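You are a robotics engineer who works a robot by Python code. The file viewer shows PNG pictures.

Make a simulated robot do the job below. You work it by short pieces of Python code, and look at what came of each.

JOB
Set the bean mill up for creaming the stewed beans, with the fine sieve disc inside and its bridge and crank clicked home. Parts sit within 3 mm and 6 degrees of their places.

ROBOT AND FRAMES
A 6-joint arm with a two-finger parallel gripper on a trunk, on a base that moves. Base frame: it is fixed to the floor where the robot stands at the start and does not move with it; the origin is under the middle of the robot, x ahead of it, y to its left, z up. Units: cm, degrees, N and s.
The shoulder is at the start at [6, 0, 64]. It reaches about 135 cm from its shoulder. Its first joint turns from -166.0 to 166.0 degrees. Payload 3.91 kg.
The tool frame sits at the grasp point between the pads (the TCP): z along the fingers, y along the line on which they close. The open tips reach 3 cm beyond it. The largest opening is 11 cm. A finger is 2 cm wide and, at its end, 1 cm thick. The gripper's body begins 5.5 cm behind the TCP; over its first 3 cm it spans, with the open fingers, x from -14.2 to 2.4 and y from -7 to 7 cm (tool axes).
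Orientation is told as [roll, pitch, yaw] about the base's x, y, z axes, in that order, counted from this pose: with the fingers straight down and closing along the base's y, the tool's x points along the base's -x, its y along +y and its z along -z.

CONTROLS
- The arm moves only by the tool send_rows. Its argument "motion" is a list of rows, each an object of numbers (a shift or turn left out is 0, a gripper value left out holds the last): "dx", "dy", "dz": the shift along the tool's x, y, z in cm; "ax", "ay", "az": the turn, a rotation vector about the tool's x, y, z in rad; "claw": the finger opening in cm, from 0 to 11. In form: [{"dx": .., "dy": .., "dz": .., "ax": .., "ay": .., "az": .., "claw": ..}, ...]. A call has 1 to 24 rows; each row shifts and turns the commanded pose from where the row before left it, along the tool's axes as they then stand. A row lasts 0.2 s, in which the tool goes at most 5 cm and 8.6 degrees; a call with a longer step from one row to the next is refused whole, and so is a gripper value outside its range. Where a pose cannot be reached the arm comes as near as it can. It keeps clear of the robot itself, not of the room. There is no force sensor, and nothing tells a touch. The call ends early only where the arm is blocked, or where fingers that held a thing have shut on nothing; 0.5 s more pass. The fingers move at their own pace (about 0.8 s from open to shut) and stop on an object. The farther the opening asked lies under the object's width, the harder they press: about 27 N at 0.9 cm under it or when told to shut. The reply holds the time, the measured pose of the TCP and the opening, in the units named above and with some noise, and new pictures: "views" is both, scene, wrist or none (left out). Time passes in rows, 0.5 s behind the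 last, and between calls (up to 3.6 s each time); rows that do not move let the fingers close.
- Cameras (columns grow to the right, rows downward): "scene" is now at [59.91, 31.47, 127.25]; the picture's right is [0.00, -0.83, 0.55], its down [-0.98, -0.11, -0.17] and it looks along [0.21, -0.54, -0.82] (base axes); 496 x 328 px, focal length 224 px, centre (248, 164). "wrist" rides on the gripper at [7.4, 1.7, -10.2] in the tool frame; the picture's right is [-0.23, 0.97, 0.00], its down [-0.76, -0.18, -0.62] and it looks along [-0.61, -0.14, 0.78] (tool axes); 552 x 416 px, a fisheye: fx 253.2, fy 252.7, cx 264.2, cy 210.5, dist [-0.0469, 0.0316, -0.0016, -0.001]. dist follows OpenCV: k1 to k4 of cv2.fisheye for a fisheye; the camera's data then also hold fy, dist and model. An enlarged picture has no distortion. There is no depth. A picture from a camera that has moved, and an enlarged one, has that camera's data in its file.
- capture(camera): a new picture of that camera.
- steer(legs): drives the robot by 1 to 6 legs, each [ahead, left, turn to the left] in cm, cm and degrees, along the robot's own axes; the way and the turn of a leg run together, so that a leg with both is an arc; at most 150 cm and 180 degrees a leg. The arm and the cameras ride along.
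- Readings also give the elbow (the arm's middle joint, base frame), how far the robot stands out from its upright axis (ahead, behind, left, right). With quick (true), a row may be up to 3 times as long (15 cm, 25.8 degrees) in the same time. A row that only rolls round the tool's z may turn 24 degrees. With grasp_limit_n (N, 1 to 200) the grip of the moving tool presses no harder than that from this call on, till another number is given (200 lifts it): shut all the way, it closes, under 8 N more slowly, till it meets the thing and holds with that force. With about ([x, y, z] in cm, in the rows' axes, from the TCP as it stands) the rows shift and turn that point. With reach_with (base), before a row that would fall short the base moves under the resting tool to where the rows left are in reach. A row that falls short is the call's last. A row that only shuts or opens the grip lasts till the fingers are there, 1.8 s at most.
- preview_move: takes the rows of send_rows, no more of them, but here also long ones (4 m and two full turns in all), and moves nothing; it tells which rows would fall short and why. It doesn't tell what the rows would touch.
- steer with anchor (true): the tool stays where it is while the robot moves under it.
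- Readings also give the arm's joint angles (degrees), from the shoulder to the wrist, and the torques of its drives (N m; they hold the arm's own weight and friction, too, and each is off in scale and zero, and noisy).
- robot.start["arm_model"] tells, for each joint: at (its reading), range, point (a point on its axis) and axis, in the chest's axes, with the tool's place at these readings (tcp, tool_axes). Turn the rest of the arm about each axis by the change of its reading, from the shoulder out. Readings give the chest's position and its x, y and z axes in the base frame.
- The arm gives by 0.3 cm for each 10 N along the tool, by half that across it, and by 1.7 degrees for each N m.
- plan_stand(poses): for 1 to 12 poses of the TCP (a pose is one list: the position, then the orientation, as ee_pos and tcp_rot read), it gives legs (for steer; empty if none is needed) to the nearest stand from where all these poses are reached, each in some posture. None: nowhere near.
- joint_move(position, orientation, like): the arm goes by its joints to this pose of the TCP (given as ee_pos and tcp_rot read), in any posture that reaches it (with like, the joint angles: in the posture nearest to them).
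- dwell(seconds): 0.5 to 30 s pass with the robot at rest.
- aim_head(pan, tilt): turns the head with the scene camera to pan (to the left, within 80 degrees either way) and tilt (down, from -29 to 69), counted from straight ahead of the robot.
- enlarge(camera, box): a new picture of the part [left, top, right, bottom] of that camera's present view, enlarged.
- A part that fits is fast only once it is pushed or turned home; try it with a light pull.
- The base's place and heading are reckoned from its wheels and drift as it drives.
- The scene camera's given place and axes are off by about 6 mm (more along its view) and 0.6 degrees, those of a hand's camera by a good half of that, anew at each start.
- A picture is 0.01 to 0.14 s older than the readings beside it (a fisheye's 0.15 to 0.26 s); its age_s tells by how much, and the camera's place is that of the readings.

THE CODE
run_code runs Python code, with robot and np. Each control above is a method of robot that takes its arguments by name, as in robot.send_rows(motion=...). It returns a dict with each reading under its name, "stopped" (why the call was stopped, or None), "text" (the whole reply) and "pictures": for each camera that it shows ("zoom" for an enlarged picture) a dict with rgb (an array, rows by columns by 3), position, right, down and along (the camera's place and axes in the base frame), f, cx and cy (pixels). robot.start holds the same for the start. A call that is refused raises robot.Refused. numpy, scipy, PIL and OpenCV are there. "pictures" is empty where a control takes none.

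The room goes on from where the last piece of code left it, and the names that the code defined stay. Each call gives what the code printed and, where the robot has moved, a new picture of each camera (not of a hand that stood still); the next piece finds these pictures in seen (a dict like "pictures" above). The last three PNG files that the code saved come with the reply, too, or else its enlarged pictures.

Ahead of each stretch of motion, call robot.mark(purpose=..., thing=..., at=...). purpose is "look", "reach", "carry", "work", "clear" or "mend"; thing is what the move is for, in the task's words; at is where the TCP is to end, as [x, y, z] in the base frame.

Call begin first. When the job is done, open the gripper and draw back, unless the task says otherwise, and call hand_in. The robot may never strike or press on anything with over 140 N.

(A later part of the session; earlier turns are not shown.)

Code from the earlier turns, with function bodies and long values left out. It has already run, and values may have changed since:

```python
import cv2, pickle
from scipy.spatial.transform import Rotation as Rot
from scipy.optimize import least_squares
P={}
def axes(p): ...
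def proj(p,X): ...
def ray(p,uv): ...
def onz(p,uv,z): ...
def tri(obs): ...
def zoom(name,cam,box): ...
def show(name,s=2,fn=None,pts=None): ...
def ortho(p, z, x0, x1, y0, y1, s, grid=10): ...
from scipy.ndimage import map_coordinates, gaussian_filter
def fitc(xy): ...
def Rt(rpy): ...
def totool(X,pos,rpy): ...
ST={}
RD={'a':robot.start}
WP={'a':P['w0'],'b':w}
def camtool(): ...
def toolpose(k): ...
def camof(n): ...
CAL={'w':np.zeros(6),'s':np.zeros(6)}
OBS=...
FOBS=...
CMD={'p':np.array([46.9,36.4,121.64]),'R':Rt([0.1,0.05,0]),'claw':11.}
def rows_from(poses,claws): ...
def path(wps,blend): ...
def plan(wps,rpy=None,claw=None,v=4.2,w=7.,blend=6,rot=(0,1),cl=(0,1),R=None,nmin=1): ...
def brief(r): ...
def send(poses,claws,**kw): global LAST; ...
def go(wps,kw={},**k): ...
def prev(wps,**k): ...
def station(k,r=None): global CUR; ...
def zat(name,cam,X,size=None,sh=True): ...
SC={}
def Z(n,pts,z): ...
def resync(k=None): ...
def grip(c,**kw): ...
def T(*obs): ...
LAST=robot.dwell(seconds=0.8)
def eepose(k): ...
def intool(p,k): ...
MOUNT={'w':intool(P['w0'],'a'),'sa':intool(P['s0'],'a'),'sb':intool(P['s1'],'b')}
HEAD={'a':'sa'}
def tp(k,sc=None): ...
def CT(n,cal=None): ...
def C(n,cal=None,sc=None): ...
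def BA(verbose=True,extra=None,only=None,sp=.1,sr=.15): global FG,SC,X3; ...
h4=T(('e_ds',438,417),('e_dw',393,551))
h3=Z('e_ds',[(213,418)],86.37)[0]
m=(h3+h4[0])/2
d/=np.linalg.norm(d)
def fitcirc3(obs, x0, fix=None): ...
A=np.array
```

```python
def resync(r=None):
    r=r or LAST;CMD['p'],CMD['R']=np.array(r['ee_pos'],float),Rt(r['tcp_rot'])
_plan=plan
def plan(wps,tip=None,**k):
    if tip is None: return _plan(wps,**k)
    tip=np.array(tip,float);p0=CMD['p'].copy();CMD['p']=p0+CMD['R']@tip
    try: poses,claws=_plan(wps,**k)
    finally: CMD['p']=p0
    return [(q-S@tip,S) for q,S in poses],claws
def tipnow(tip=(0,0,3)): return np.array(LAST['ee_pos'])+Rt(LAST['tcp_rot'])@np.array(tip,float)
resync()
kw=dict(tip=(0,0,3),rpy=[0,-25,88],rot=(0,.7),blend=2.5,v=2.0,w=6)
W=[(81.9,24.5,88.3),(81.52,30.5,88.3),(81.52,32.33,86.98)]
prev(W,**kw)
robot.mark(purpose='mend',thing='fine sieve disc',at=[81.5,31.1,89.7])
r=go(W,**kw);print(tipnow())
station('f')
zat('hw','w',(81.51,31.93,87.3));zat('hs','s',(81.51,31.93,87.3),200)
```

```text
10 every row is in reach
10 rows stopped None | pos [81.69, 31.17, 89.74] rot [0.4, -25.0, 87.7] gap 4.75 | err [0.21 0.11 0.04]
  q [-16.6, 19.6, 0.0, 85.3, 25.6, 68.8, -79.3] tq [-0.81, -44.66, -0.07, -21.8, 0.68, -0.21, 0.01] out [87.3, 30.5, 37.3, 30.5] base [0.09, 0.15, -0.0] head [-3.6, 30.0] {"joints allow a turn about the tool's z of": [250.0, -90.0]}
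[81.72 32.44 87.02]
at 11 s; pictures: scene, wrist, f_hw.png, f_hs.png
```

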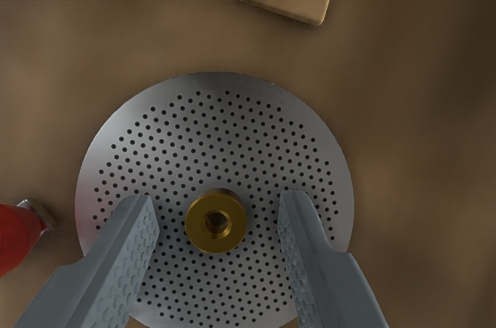

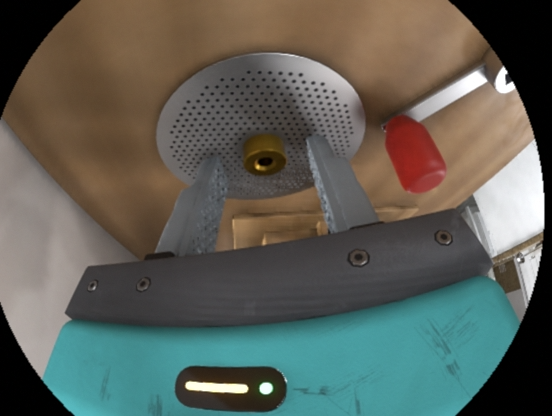

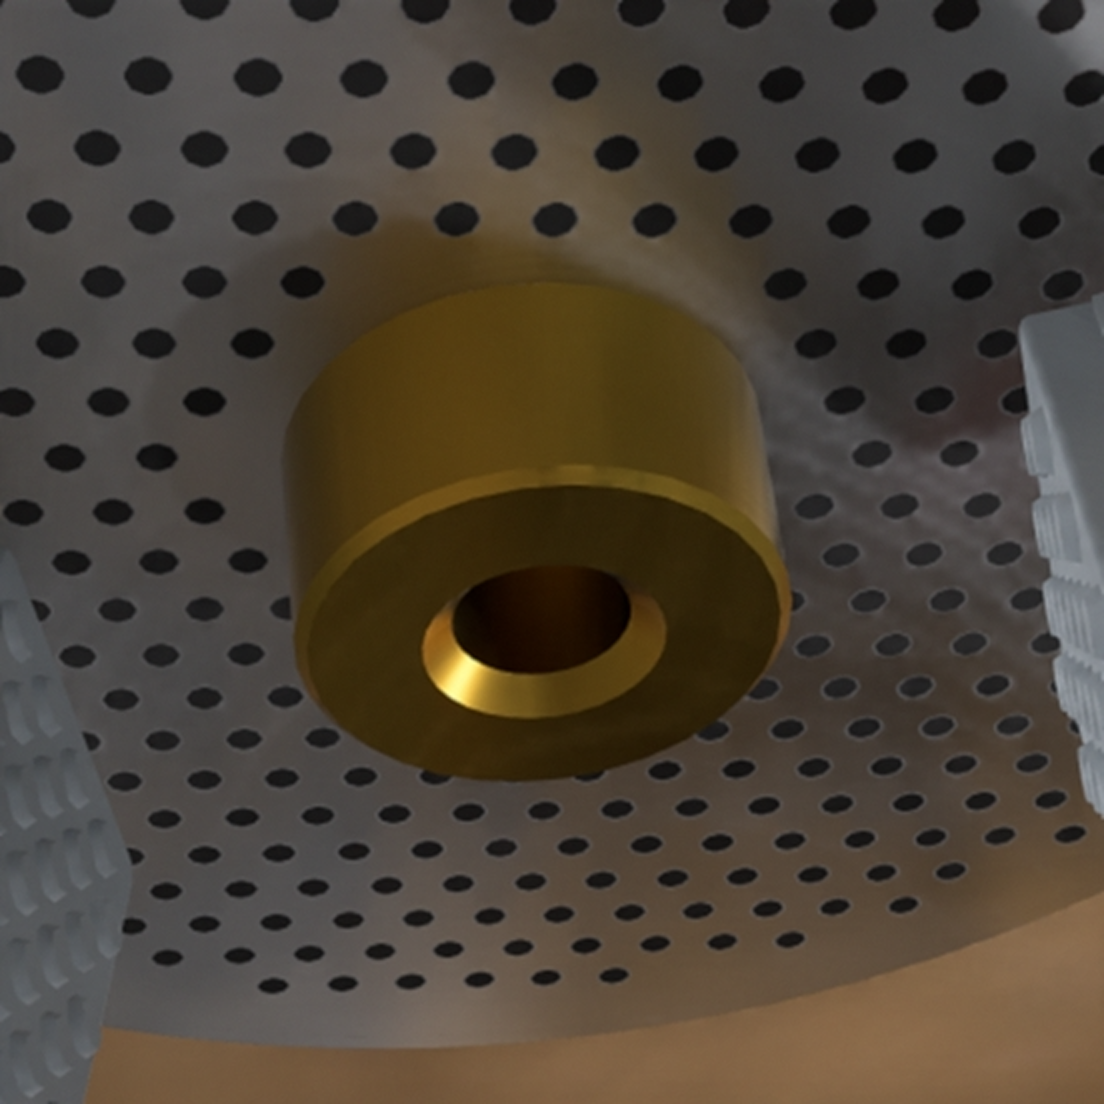

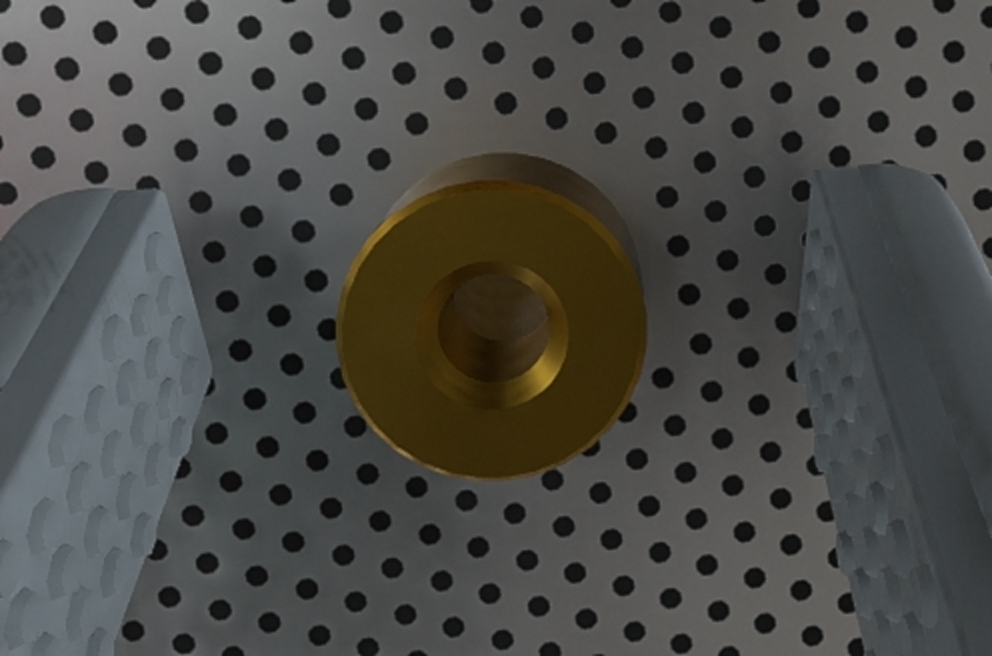

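```python
def TT(*obs): return tri([(CT(n),(u/2,v/2)) for n,u,v in obs])
o=[('f_hw',545,641),('f_hs',493,335)]
hub=T(*o);print(hub,TT(*o))
print('plate',T(('f_hw',302,283),('f_hs',600,492)))
cc=hub[0]-[0,0,.38];ct=totool(cc,LAST['ee_pos'],LAST['tcp_rot']);print('contact in tool',ct)
assert abs(ct[0])<.7 and ct[2]<2.8
resync()
robot.mark(purpose='reach',thing='fine sieve disc',at=[81.7,31.2,89.7])
r=grip(0,grasp_limit_n=9)
assert 2<r['finger_gap']<2.6
robot.mark(purpose='mend',thing='fine sieve disc',at=[80.8,25.5,89.7])
r=go([(80.8,25.5,cc[2])],tip=ct,rpy=[0,-2,88],v=1.5,w=4.5)
station('g')
zat('hw','w',tipnow(ct));zat('hs','s',tipnow(ct),200)
```

```text
(array([81.56, 31.97, 87.54]), [0.06, 0.06]) (array([0.21, 0.14, 2.33]), [0.06, 0.06])
plate (array([82.19, 30.23, 86.7 ]), [0.02, 0.02])
contact in tool [0.37 0.14 2.67]
1 rows stopped None | pos [81.69, 31.13, 89.76] rot [0.3, -25.1, 87.6] gap 2.28 | err [ 0.   -0.04  0.02]
  q [-16.6, 19.5, 0.0, 85.4, 25.7, 68.6, -79.4] tq [-0.74, -43.42, 0.1, -20.78, 0.55, -0.03, -0.04] out [87.3, 30.5, 37.2, 30.5] base [0.09, 0.15, -0.0] head [-3.6, 30.0] {"joints allow a turn about the tool's z of": [250.0, -90.0]}
7 rows stopped None | pos [80.87, 25.84, 90.01] rot [0.2, -2.0, 87.9] gap 2.27 | err [-0.08  0.07  0.16]
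  q [-18.6, 19.3, 0.0, 83.5, 2.0, 76.3, -69.7] tq [-0.8, -45.25, -0.04, -21.91, 0.21, -0.16, -0.03] out [86.6, 30.5, 36.5, 30.5] base [0.09, 0.15, -0.0] head [-3.6, 30.0] {"joints allow a turn about the tool's z of": [240.0, -100.0]}
at 15 s; pictures: scene, wrist, g_hw.png, g_hs.png
```

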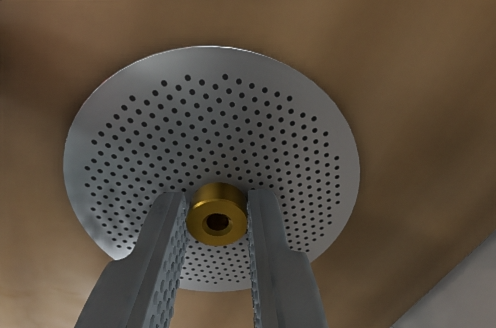

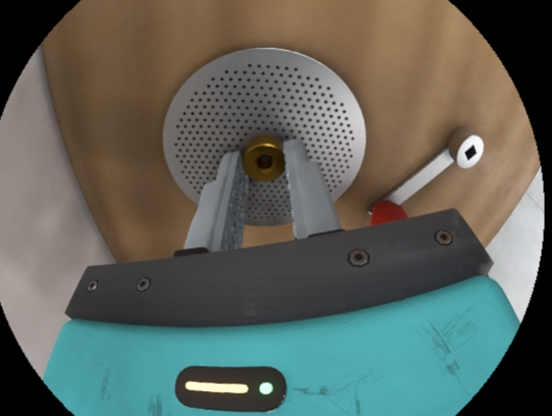

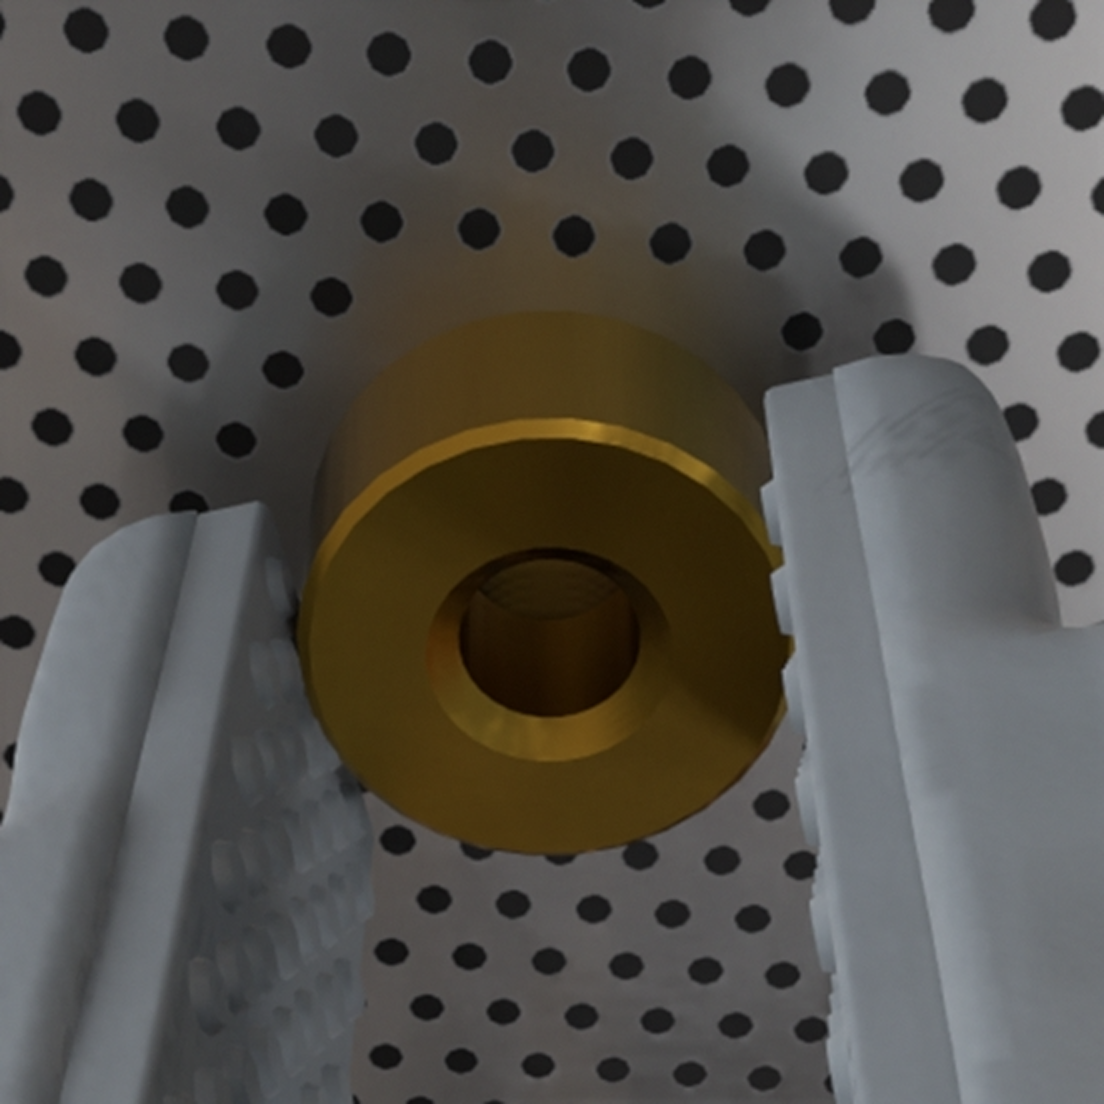

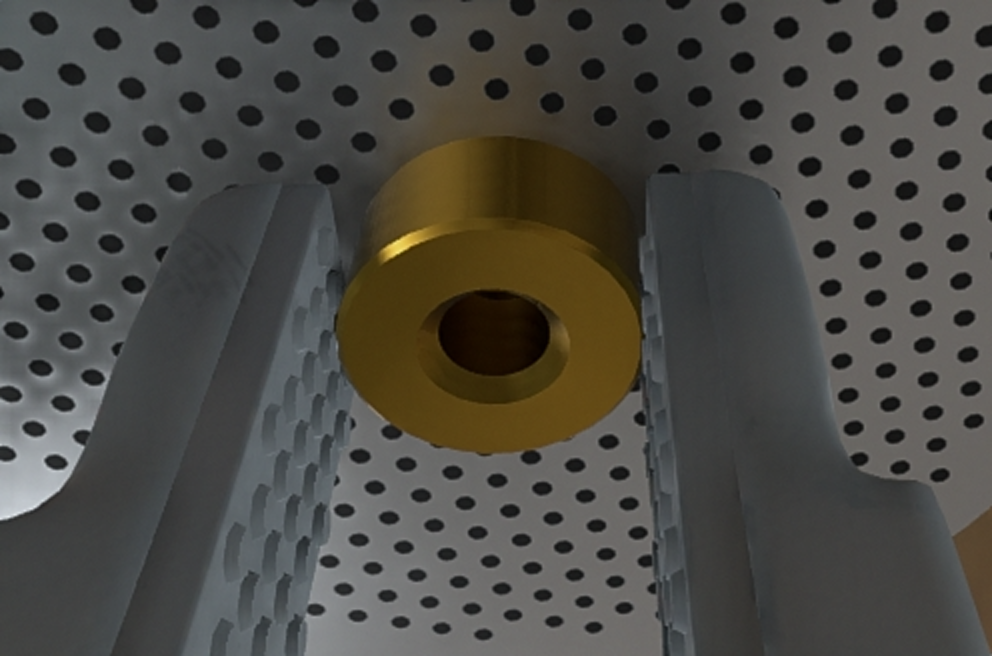

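```python
def circ(x,a):
    # x: cx,cy,cz,r,nx,ny  (normal = (nx,ny,1))
    n=np.array([x[4],x[5],1.]);n/=np.linalg.norm(n);e1=np.cross([0,1,0],n);e1/=np.linalg.norm(e1);e2=np.cross(n,e1)
    return np.array(x[:3])+x[3]*(np.outer(np.cos(a),e1)+np.outer(np.sin(a),e2))
def edges(q,X,X2,win,thr=3,sign=0):
    im=gaussian_filter(q['rgb'].astype(float),(.8,.8,0));H,W=im.shape[:2]
    uv=proj(q,X);t=proj(q,X2)-uv;t/=np.linalg.norm(t,axis=1)[:,None];nr=np.stack([-t[:,1],t[:,0]],1)
    s=np.arange(-win,win+.01,.25);out=[]
    for i in range(len(uv)):
        if not(win+2<uv[i,0]<W-win-2 and win+2<uv[i,1]<H-win-2) or (X[i]-q['position'])@q['along']<=0: continue
        pr=0
        for k in(-1.5,0,1.5):
            pp=uv[i]+k*t[i]+np.outer(s,nr[i])-.5
            pr=pr+np.stack([map_coordinates(im[...,c],[pp[:,1],pp[:,0]],order=1) for c in range(3)],1)/3
        g=gaussian_filter(np.linalg.norm(np.gradient(pr,axis=0),axis=1)*4,1.5);j=g.argmax()
        if g[j]>thr and 0<j<len(s)-1: out.append((i,uv[i]+s[j]*nr[i],nr[i]))
    return out
def fitring(names,x0,free=(0,1,2,3),wins=(10,5,3),cam=None,draw=True,N=120,arc=None):
    cam=cam or C;x=np.array(list(x0)+[0]*(6-len(x0)),float);free=list(free)
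    a=np.linspace(0,2*np.pi,N,endpoint=False) if arc is None else np.radians(np.linspace(*arc,N));Q=[cam(n) for n in names]
    for win in wins:
        E=[edges(q,circ(x,a),circ(x,a+.002),win) for q in Q]
        def f(y):
            z=x.copy();z[free]=y
            return np.concatenate([((proj(q,circ(z,a[[e[0] for e in Eq]]))-np.array([e[1] for e in Eq]))*np.array([e[2] for e in Eq])).sum(1) for q,Eq in zip(Q,E) if Eq])
        s=least_squares(f,x[free],loss='cauchy',f_scale=win/5);x[free]=s.x
    if draw:
        for n,q in zip(names,Q): show(n,2,pts=proj(q,circ(x,a)))
    print('ring',np.round(x[:4],3).tolist(),'tilt',np.degrees(x[4:]),'n',len(s.fun),'med',round(float(np.median(abs(s.fun))),2))
    return x
o=[('g_hw',550,655),('g_hs',494,346)]
hub=T(*o);print(hub,TT(*o))
zat('dw','w',(265,137),220,False);zat('ds','s',(212,168),400,False)
x=fitring(['g_dw','g_ds'],[hub[0][0],hub[0][1],hub[0][2]-1.12,6],free=range(6),wins=(20,10,5,3))
```

```text
(array([80.76, 25.71, 87.69]), [0.05, 0.05]) (array([0.21, 0.1 , 2.32]), [0.05, 0.05])
ring [80.806, 25.702, 86.389, 5.981] tilt [0.51 1.04] n 174 med 0.25
at 15 s; pictures: g_dw.png, g_ds.png
```

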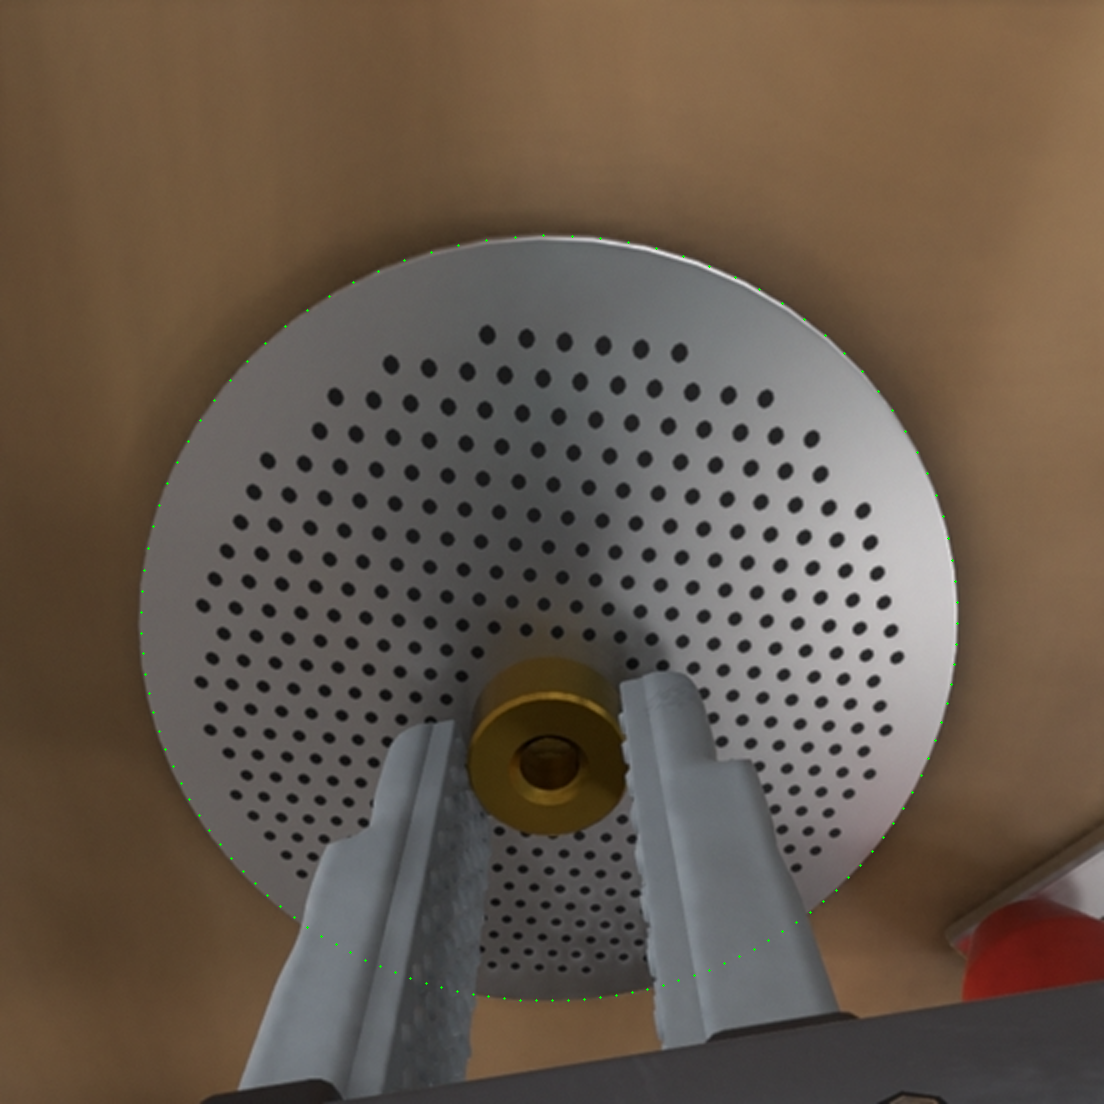

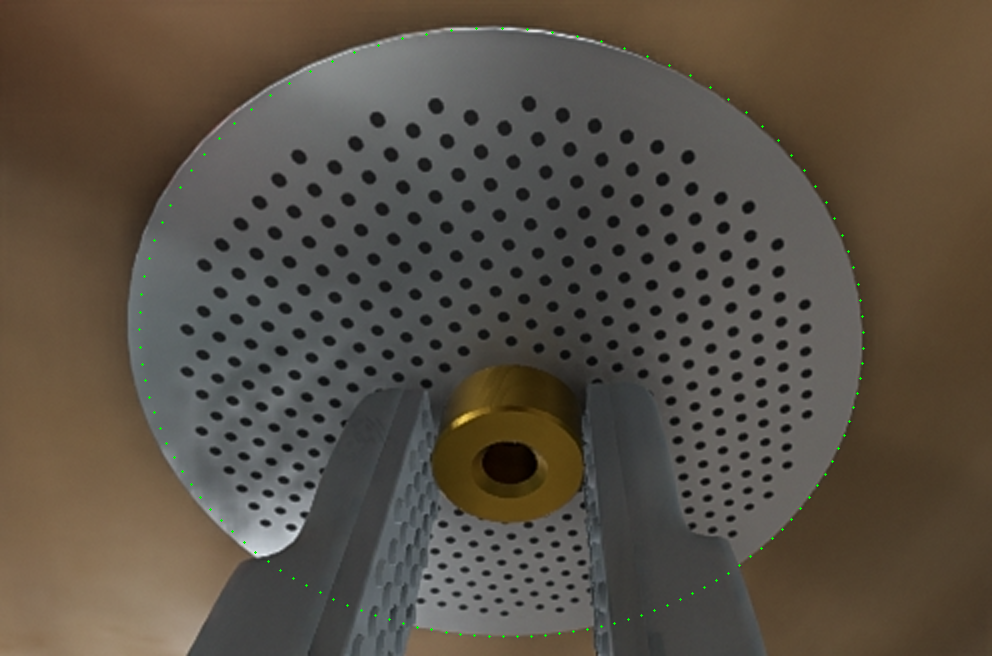

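```python
resync()
robot.mark(purpose='carry',thing='fine sieve disc',at=[61.0,7.7,99.3])
poses,claws=plan([(80.3,25.0,112),(61.0,7.7,112),(61.0,7.7,109.5)],rpy=[0,-1.3,100],blend=[8,3],v=3.6,rot=(.15,.9))
poses=[(CMD['p'],CMD['R'])]+poses;claws=[0]+claws
r=send(poses,claws,grasp_limit_n=22)
station('h')
zat('ds','s',(248,164),496);show('h_w')
```

```text
16 rows stopped None | pos [60.91, 7.45, 109.0] rot [-0.3, -1.3, 100.2] gap 2.23 | err [-0.09 -0.25 -0.5 ]
  q [-7.3, -4.2, 0.0, 92.5, 1.3, 91.3, -92.8] tq [-1.03, -21.63, 0.07, -21.85, 0.04, -0.11, -0.02] out [66.7, 30.5, 30.5, 30.5] base [0.09, 0.15, -0.0] head [-3.6, 30.0] {"joints allow a turn about the tool's z of": [260.0, -80.0]}
at 19 s; pictures: scene, wrist, h_ds.png, h_w.png
```

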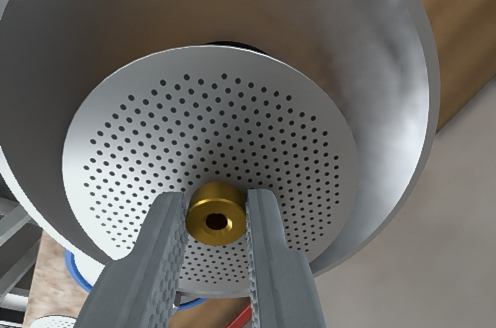

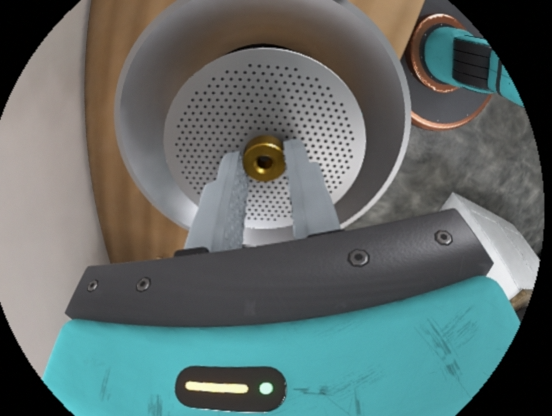

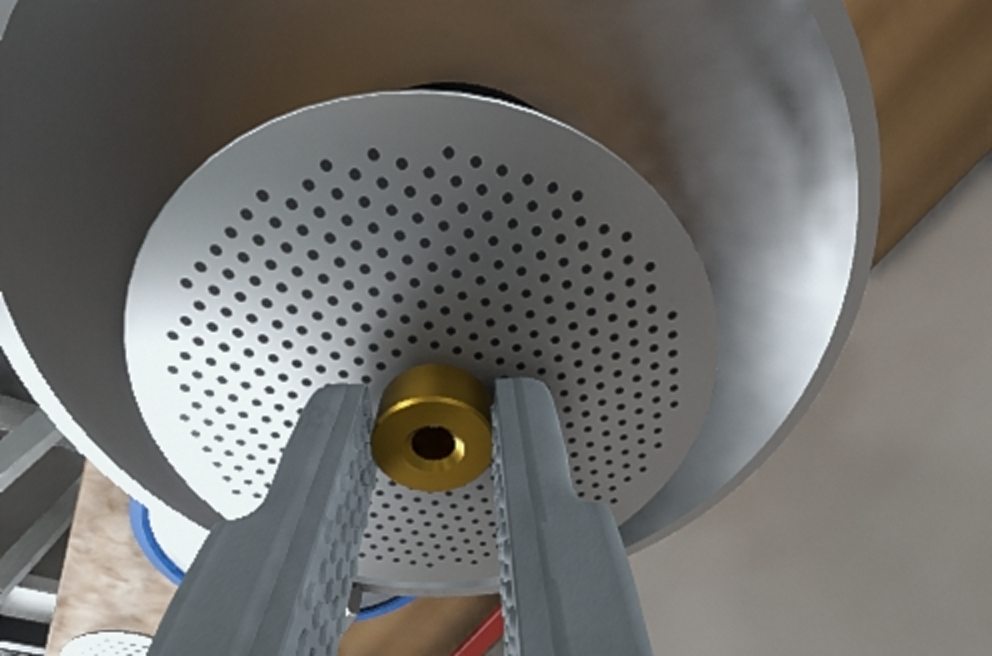

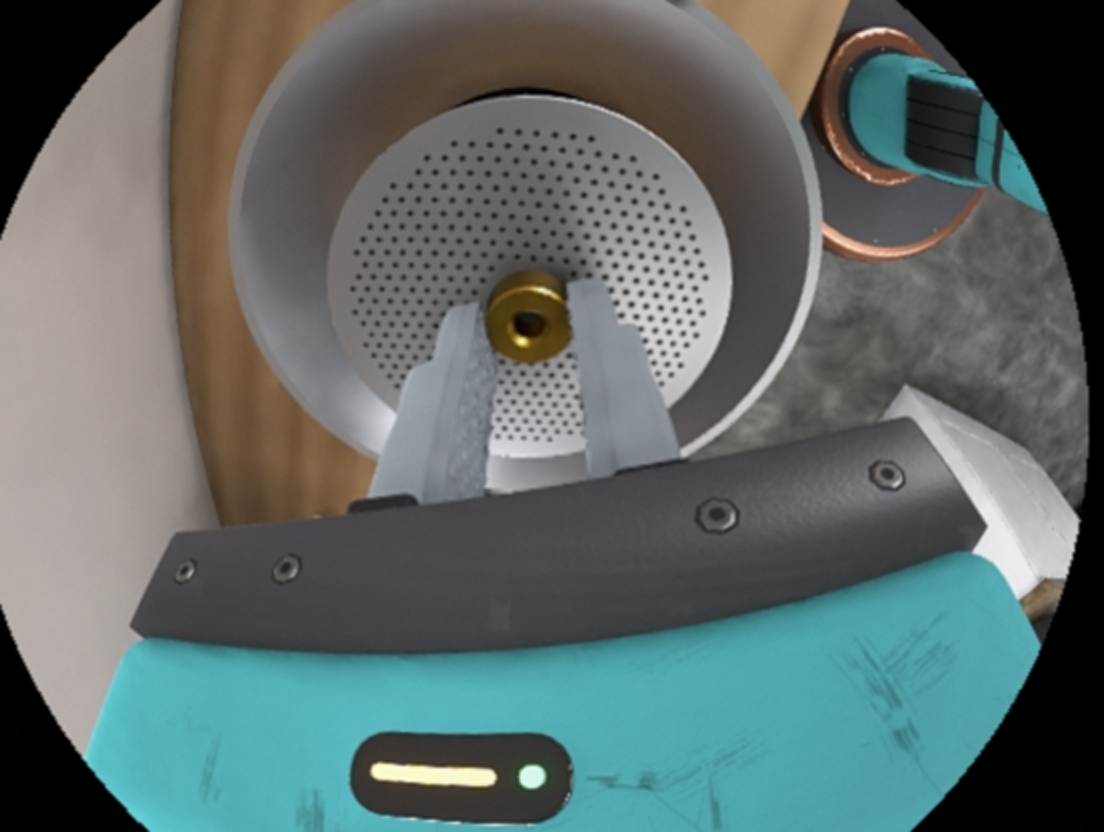

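```python
zat('dw','w',(265,137),220,False);zat('ds','s',(212,168),400,False)
zat('fw','w',(265,175),92);zat('fs','s',(217,208),110)
LAT=np.array([((i+.5*(j%2))*.45,j*.45*np.sqrt(3)/2,0) for j in range(-14,15) for i in range(-14,15)])
rr=np.linalg.norm(LAT,axis=1);LAT=LAT[(rr<5.22)&(rr>1.5)];print(len(LAT))
from scipy import ndimage as ndi
from scipy.spatial import cKDTree
def blobs(n):
    g=P[n]['rgb'].astype(float).mean(2);bg=cv2.morphologyEx(g,cv2.MORPH_CLOSE,np.ones((25,25)));d=1-g/np.maximum(bg,1)
    lab,k=ndi.label(d>.38);out=[]
    for i,sl in enumerate(ndi.find_objects(lab)):
        m=lab[sl]==i+1;h,w=m.shape
        if m.sum()<4 or max(h,w)>28 or m.mean()<.6 or max(h,w)>2.3*min(h,w) or sl[0].start==0 or sl[1].start==0 or sl[0].stop==g.shape[0] or sl[1].stop==g.shape[1]: continue
        wt=(d[sl]-.3)*m;v,u=ndi.center_of_mass(wt);out.append((u+sl[1].start+.5,v+sl[0].start+.5))
    return np.array(out)
def match(n,ctr,ang,nrm=(0,0,1)):
    q=C(n);b=blobs(n);nrm=np.array(nrm,float);nrm/=np.linalg.norm(nrm)
    best=None
    d=ray(q,b);X=q['position']+d*(((ctr-q['position'])@nrm)/(d@nrm))[:,None]-ctr
    ok=np.linalg.norm(X,axis=1)<5.5;b=b[ok];X=X[ok,:2];tree=cKDTree(LAT[:,:2])
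    for da in np.arange(-6,6.1,.5):
        c,s=np.cos(np.radians(ang+da)),np.sin(np.radians(ang+da));Y=X@np.array([[c,-s],[s,c]])
        for dx in np.arange(-.2,.21,.05):
            for dy in np.arange(-.2,.21,.05):
                sc=np.minimum(tree.query(Y+[dx,dy])[0],.25).mean()
                if best is None or sc<best[0]: best=(sc,Y+[dx,dy],da,dx,dy)
    Y=best[1]
    for thr in [.1,.1,.08,.05,.03]:
        dd,ii=tree.query(Y);m=dd<thr;H,_=cv2.findHomography(b[m],LAT[ii[m],:2]);Y=cv2.perspectiveTransform(b[None],H)[0]
    dd,ii=tree.query(Y);m=dd<.03
    print(n,len(b),m.sum(),np.round(best[2:],2),round(dd[m].mean(),4));return b[m],LAT[ii[m]]
a0=np.degrees(np.arctan2(*(X3['h2']-X3['h1'])[1::-1]));print(a0)
DP={'c':(np.array([82.1,23,86.38]),a0),'f':(np.array([81.54,31.95,86.4]),a0),'g':(np.array([80.76,25.7,86.42]),a0),'h':(tipnow((.25,.1,3.55)),a0+12.3)}
MT={}
for n,k in [('a_disc','c'),('a_w2','c'),('c_ds','c'),('c_dw','c'),('e_ds','f'),('e_dw','f'),('f_hw','f'),('f_hs','f'),('g_dw','g'),('g_ds','g'),('h_dw','h'),('h_ds','h')]:
    MT[n]=(k,)+match(n,*DP[k])
for n,(k,b,L) in MT.items():
    p=P[n];K=np.array([[p['f'],0,p['cx']],[0,p['f'],p['cy']],[0,0,1]])
    ok,rv,tv=cv2.solvePnP(L,b,K,None);e=cv2.projectPoints(L,rv,tv,K,None)[0][:,0]-b
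    q=C(n);Rw=axes(q).T@cv2.Rodrigues(rv)[0]
    print(n,q['position']+tv.ravel()@axes(q),Rot.from_matrix(Rw).as_euler('xyz',degrees=True),round(e.std(),2))
```

```text
462
-19.64558153522549
a_disc 458 456 [ 0. -0. -0.] 0.0045
a_w2 432 431 [ 0. -0. -0.] 0.0047
c_ds 459 456 [ 0. -0. -0.] 0.0042
c_dw 455 454 [ 0. -0. -0.] 0.004
e_ds 114 114 [-1.    0.05 -0.  ] 0.0028
e_dw 84 80 [-0.5  -0.   -0.05] 0.0046
f_hw 173 167 [-1.   -0.1  -0.05] 0.004
f_hs 174 164 [-1.    0.05 -0.  ] 0.0046
g_dw 342 334 [-0.5  -0.05 -0.1 ] 0.004
g_ds 341 330 [-0.5   0.05  0.1 ] 0.0045
h_dw 339 336 [-0.5  -0.05 -0.05] 0.0041
h_ds 339 328 [-1.    0.05  0.1 ] 0.0044
a_disc [82.13 22.99 86.32] [  0.16  -0.39 -19.45] 0.09
a_w2 [82.21 22.96 86.28] [  0.13  -0.26 -19.53] 0.08
c_ds [82.09 23.   86.35] [  0.27  -0.17 -19.51] 0.08
c_dw [82.12 23.   86.37] [  0.21   0.06 -19.45] 0.12
e_ds [81.49 31.99 86.41] [  0.31  -0.05 -20.58] 0.13
e_dw [81.61 32.09 86.3 ] [ -0.02   0.1  -20.5 ] 0.18
f_hw [81.68 32.26 86.16] [  0.11   0.19 -20.56] 0.29
f_hs [81.49 31.96 86.32] [  0.19  -0.02 -20.73] 0.26
g_dw [80.83 25.77 86.37] [ -1.56  -0.17 -20.24] 0.11
g_ds [80.69 25.66 86.47] [  0.08   0.05 -20.33] 0.1
h_dw [ 60.92   7.36 105.36] [-0.57 -0.42 -7.96] 0.11
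h_ds [ 60.78   7.21 105.46] [-0.4  -0.64 -8.04] 0.1
at 19 s; pictures: h_fw.png, h_fs.png
```

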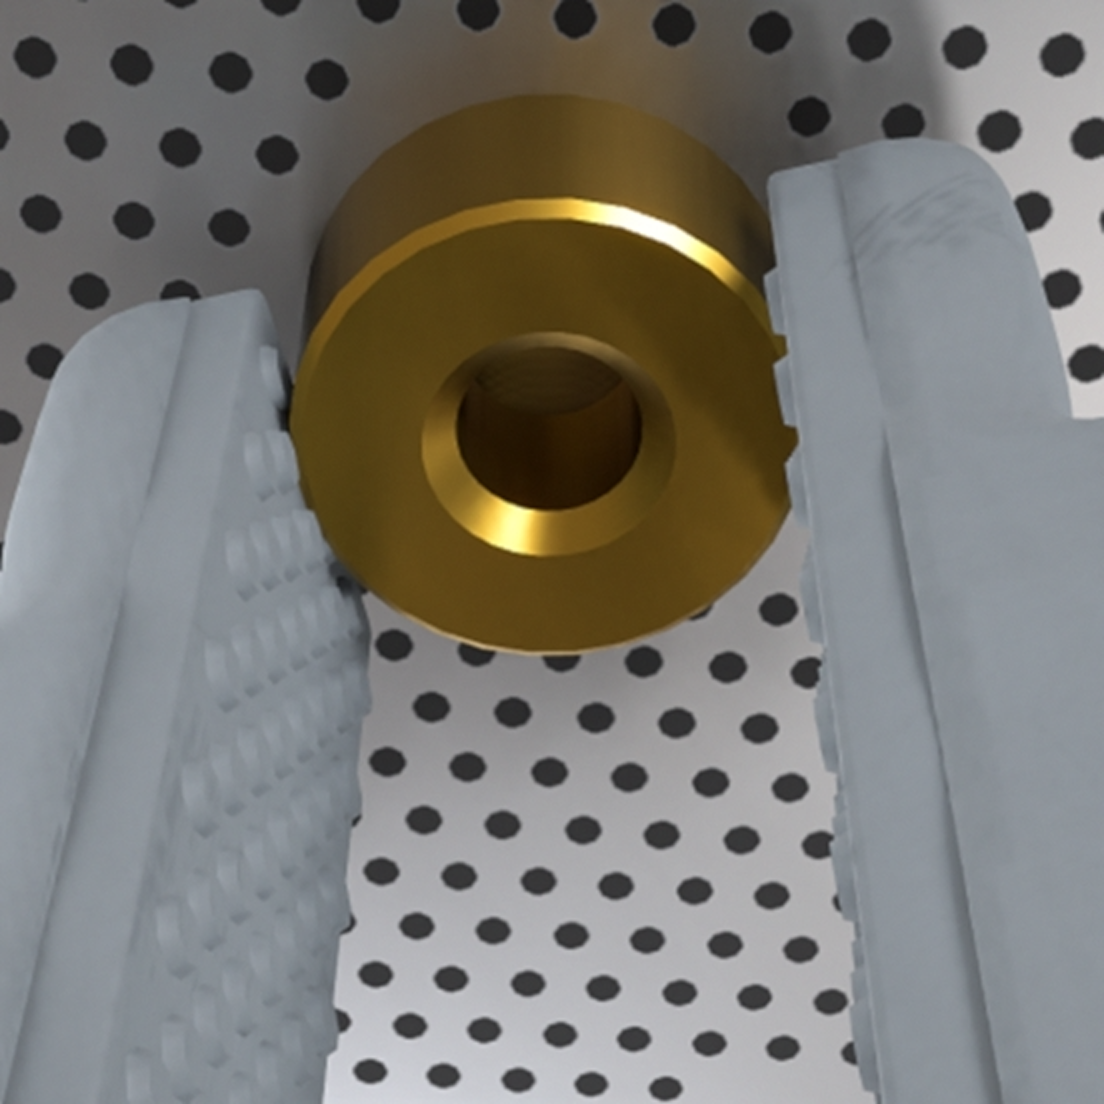

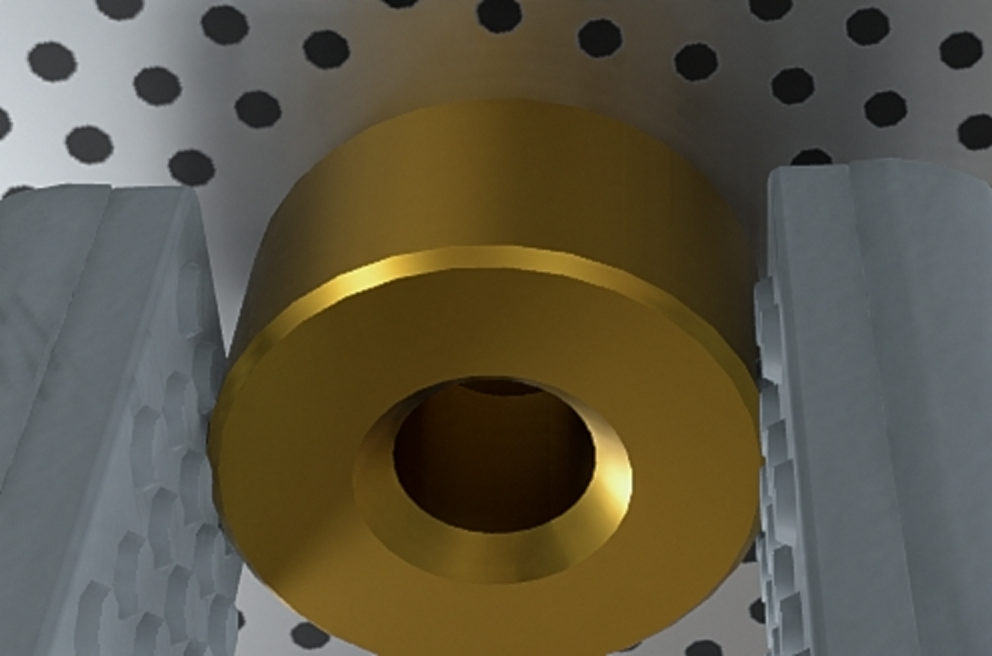

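```python
FOBS+=[('h_fw',260,288,1,-1),('h_fw',767,174,1,1),('h_fs',191,185,-1,1),('h_fs',768,167,-1,-1)]
for k in ['h1','h2','h3','h4']: OBS.pop(k)
CAL['sa']=CAL['s'].copy()
for n in list(P):
    if n in ST: camof(n)
for k in 'cdf':
    RD[k+'w']=RD[k];WP[k+'w']=WP[k]
    for n in list(ST):
        if ST[n]==k and camof(n)=='w': ST[n]=k+'w'
def CT(n,cal=None):
    p=P[n];c=camof(n);m='w' if c=='w' else HEAD.get(ST[n],'sb');o,A=MOUNT[m];cal=cal or CAL;e=cal.get(m,cal['s'])
    q=dict(p);q['position']=o+e[:3]@A
    q['right'],q['down'],q['along']=Rot.from_rotvec(np.radians(e[3:6])).as_matrix().T@A;return q
def BA2(only=None,sp=.07,sr=.15):
    global X3,FG,SC,DPS
    keys=list(OBS);X0=[T(*OBS[k])[0] for k in keys]
    mt={n:(k,b[::max(1,len(b)//25)],L[::max(1,len(b)//25)]) for n,(k,b,L) in MT.items() if k!='g'};dk=['c','f','h']
    names=sorted({o[0] for k in keys for o in OBS[k]}|set(mt));fn=sorted({o[0] for o in FOBS})
    sts=sorted({ST[n] for n in names});ns=len(sts);o1=21+6*ns;o0=o1+18
    sig=np.array([[.3]*3+[.3]*3 if s.endswith('w') and len(s)==2 else [sp]*3+[sr]*3 for s in sts])
    loc=lambda n,u,v: axes(P[n])@ray(P[n],(u/2,v/2))[0]
    ob=[(i,n,loc(n,u,v)) for i,k in enumerate(keys) for n,u,v in OBS[k]];fo=[(n,loc(n,u,v),sx,sy) for n,u,v,sx,sy in FOBS]
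    ml={n:ray(P[n],b)@axes(P[n]).T for n,(k,b,L) in mt.items()}
    rep={}
    for n in names: rep.setdefault((ST[n],camof(n)),n)
    def f(x,det=False):
        cal={'w':x[:6],'s':x[6:12],'sa':x[15:21]};fw,fz,fy=x[12:15];sc=dict(zip(sts,x[21:o1].reshape(-1,6)));Xs=x[o0:].reshape(-1,3);dp=dict(zip(dk,x[o1:o0].reshape(-1,6)))
        g=lambda q:(q['position'],np.array([q['right'],q['down'],q['along']]))
        Q0={k:g(C(n,cal,sc)) for k,n in rep.items()};Q={n:Q0[(ST[n],camof(n))] for n in names};F={n:g(CT(n,cal)) for n in fn}
        d=np.array([l@Q[n][1] for i,n,l in ob]+[l@F[n][1] for n,l,_,_ in fo])
        e=np.array([Xs[i]-Q[n][0] for i,n,l in ob]+[np.array([sx*fw,sy*(RD[ST[n]]['finger_gap']/2+fy),fz])-F[n][0] for n,l,sx,sy in fo])
        D=np.linalg.norm(e,axis=1);e=e-d*(e*d).sum(1)[:,None]
        s0=np.r_[np.full(len(ob),.01),np.full(len(fo),.02)];rl={}
        for n,(k,b,L) in mt.items():
            E=Rot.from_euler('xyz',dp[k][3:],degrees=True).apply(L)+dp[k][:3]-Q[n][0];E/=np.linalg.norm(E,axis=1)[:,None];rl[n]=((E-ml[n]@Q[n][1])/.0003).ravel()
        if det: return [(l,n,round(float(a),3)) for (l,n),a in zip([(keys[i],n) for i,n,l in ob]+[('fing',o[0]) for o in fo],np.linalg.norm(e,axis=1))]+[('fing',n,round(float(v.std()),2)) for n,v in rl.items()]
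        res=[(e/np.hypot(s0,D*.0007)[:,None]).ravel(),x[:3]/1.,x[3:6]/.6,x[6:9]/.8,x[9:12]/.7,(x[15:21]-x[6:12])/np.array([.08]*3+[.2]*3),[(fw-1)/.05,(fz-3)/.03,fy/.05],(x[21:o1].reshape(-1,6)/sig).ravel(),dp['c'][3:5]/.03,dp['f'][3:5]/.03,[(dp['c'][2]-dp['f'][2])/.01]]+list(rl.values())
        return np.concatenate(res)
    s=least_squares(f,np.r_[CAL['w'],CAL['s'],1,3,0,CAL['sa'],np.zeros(6*ns),np.ravel([list(DP[k][0])+[0,0,DP[k][1]] for k in dk]),np.ravel(X0)],max_nfev=8)
    CAL['w'],CAL['s'],CAL['sa']=s.x[:6],s.x[6:12],s.x[15:21];FG=s.x[12:15];SC=dict(zip(sts,s.x[21:o1].reshape(-1,6)));X3=dict(zip(keys,s.x[o0:].reshape(-1,3)));DPS=dict(zip(dk,s.x[o1:o0].reshape(-1,6)))
    sd=np.sqrt(np.diag(np.linalg.inv(s.jac.T@s.jac)))
    print('cost',s.cost,'CAL',CAL,'sd',sd[:15],'fing',FG,'\n',SC,'\n',DPS)
    L=f(s.x,True)
    for i,k in enumerate(keys):
        if only is None or k.startswith(only): print(k,X3[k],sd[o0+3*i:o0+3+3*i],[(n,e) for l,n,e in L if l==k])
    print([(n,e) for l,n,e in L if l=='fing'])
BA2()
t,R=tp('h');DT=R.T@(DPS['h'][:3]-t);print('disc in tool',DT,'hub',TT(('h_fw',548,444),('h_fs',493,478)))
xi=fitring(['a_rim'],[61,7.55,103.1,10.2],free=(0,1,3),wins=(6,3,2),draw=False)
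xo=fitring(['a_rim'],[61,7.55,103.1,10.75],free=(0,1,3),wins=(4,3,2),draw=False)
xi=fitring(['a_rim','h_s'],xi,wins=(4,3,2),draw=False)
xo=fitring(['a_rim','h_s','h_w'],xo,wins=(4,3,2))
xl=fitring(['a_bot','h_s','a_w5'],[61,7.5,95.4,6.05],wins=(8,4,2),draw=False,N=300)
xl=fitring(['a_bot'],[xo[0],xo[1],95.4,6.05],free=(2,3),wins=(8,4,2),N=200)
```

```text
cost 767.8955402496066 CAL {'w': array([ 0.15,  0.48,  0.97, -0.24, -1.02,  0.17]), 's': array([ 0.17,  0.14, -0.49, -0.15, -0.23, -0.45]), 'sa': array([ 0.1 ,  0.08, -0.48, -0.48,  0.07, -0.14])} sd [0.02 0.03 0.02 0.08 0.07 0.07 0.01 0.02 0.03 0.08 0.07 0.07 0.01 0.03 0.01] fing [0.96 3.   0.1 ] 
 {'a': array([ 0.08,  0.01,  0.04,  0.09, -0.12,  0.13]), 'c': array([-0.09, -0.01, -0.05, -0.16, -0.  , -0.11]), 'cw': array([ 0.02,  0.05, -0.16,  0.07,  0.09,  0.28]), 'dw': array([ 0.06, -0.02,  0.04,  0.03, -0.01,  0.03]), 'e': array([ 0.  ,  0.01,  0.01,  0.04, -0.2 , -0.06]), 'f': array([-0.  , -0.  , -0.  ,  0.07, -0.02, -0.03]), 'fw': array([-0.02, -0.15,  0.11,  0.1 , -0.1 ,  0.38]), 'h': array([-0.,  0., -0.,  0.,  0.,  0.])} 
 {'c': array([ 82.09,  22.99,  86.38,   0.  ,  -0.01, -19.51]), 'f': array([ 81.61,  31.99,  86.38,  -0.01,   0.01, -20.48]), 'h': array([ 60.88,   7.29, 105.51,  -0.66,  -0.29,  -7.93])}
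dhub [82.09 22.99 87.51] [0.06 0.06 0.06] [('a_disc', 0.018), ('a_w2', 0.053), ('c_hs', 0.006), ('c_hw', 0.009)]
c1 [67.14 28.45 87.51] [0.06 0.06 0.06] [('a_crank', 0.007), ('a_w2', 0.014), ('c_cw', 0.007), ('d_cw', 0.005)]
c2 [67.66 27.68 87.53] [0.06 0.06 0.05] [('a_crank', 0.002), ('a_w2', 0.004), ('c_cw', 0.005), ('c_cs', 0.003), ('d_cw', 0.004)]
c3 [66.89 27.16 87.53] [0.06 0.06 0.05] [('a_crank', 0.018), ('a_w2', 0.017), ('c_cw', 0.008), ('c_cs', 0.013), ('d_cw', 0.006)]
c4 [66.36 27.95 87.52] [0.06 0.06 0.06] [('a_crank', 0.007), ('a_w2', 0.009), ('c_cw', 0.01), ('d_cw', 0.004)]
rtop [ 51.57 -52.65  97.11] [0.16 0.55 0.24] [('a_rot', 0.034), ('a_w', 0.04)]
blade [ 46.12 -52.5   90.19] [0.16 0.56 0.28] [('a_rot', 0.041), ('a_w', 0.047)]
bhole [ 67.71 -44.05  87.17] [0.19 0.51 0.29] [('a_br', 0.028), ('a_w', 0.035)]
bc1 [ 62.14 -54.36  87.6 ] [0.19 0.61 0.31] [('a_br', 0.061), ('a_w', 0.073)]
bc2 [ 64.28 -54.3   88.13] [0.19 0.61 0.31] [('a_br', 0.069), ('a_w', 0.084)]
s1a [ 66.71  17.86 104.07] [0.07 0.08 0.1 ] [('a_seat1', 0.014), ('a_w5', 0.028)]
s1b [ 63.34  19.08 104.09] [0.07 0.07 0.09] [('a_seat1', 0.013), ('a_f1', 0.025)]
s1c [ 62.88  17.79 104.14] [0.07 0.07 0.09] [('a_seat1', 0.007), ('a_f1', 0.013)]
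s1d [ 66.25  16.54 104.06] [0.07 0.08 0.1 ] [('a_seat1', 0.015), ('a_w5', 0.031)]
s1e [ 63.4   19.03 103.14] [0.07 0.07 0.09] [('a_seat1', 0.013), ('a_f1', 0.024)]
s2a [ 55.36  -3.07 104.14] [0.08 0.14 0.11] [('a_seat2', 0.014), ('a_w5', 0.02)]
s2b [ 55.81  -1.8  104.09] [0.08 0.14 0.11] [('a_seat2', 0.013), ('a_w5', 0.019)]
s2c [ 59.15  -2.94 104.16] [0.09 0.14 0.11] [('a_seat2', 0.011), ('a_w5', 0.017)]
s2d [ 58.66  -4.15 104.22] [0.09 0.15 0.11] [('a_seat2', 0.021), ('a_w5', 0.031)]
lid [ 51.62 -23.49  87.91] [0.11 0.28 0.21] [('a_seat2', 0.004), ('a_w', 0.005)]
[('a_f1', 0.066), ('a_f1', 0.056), ('a_f2', 0.055), ('a_f2', 0.046), ('b_f1', 0.099), ('b_f1', 0.108), ('b_f2', 0.133), ('b_f2', 0.129), ('h_fw', 0.064), ('h_fw', 0.053), ('h_fs', 0.098), ('h_fs', 0.101), ('a_disc', 0.2), ('a_w2', 0.15), ('c_ds', 0.42), ('c_dw', 0.51), ('e_ds', 1.15), ('e_dw', 2.17), ('f_hw', 0.61), ('f_hs', 1.03), ('h_dw', 2.33), ('h_ds', 1.46)]
disc in tool [0.24 0.07 3.49] hub (array([0.2 , 0.07, 2.35]), [0.01, 0.01])
ring [61.046, 7.256, 103.1, 10.239] tilt [0. 0.] n 110 med 0.01
ring [61.084, 7.552, 103.1, 10.51] tilt [0. 0.] n 76 med 0.37
ring [61.041, 7.45, 103.3, 10.16] tilt [0. 0.] n 163 med 0.15
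ring [61.149, 7.158, 102.744, 10.686] tilt [0. 0.] n 184 med 0.51
ring [61.013, 7.311, 95.236, 6.09] tilt [0. 0.] n 432 med 0.44
ring [61.149, 7.158, 95.141, 5.988] tilt [0. 0.] n 113 med 0.66
at 19 s; pictures: h_s.png, h_w.png, a_bot.png
```

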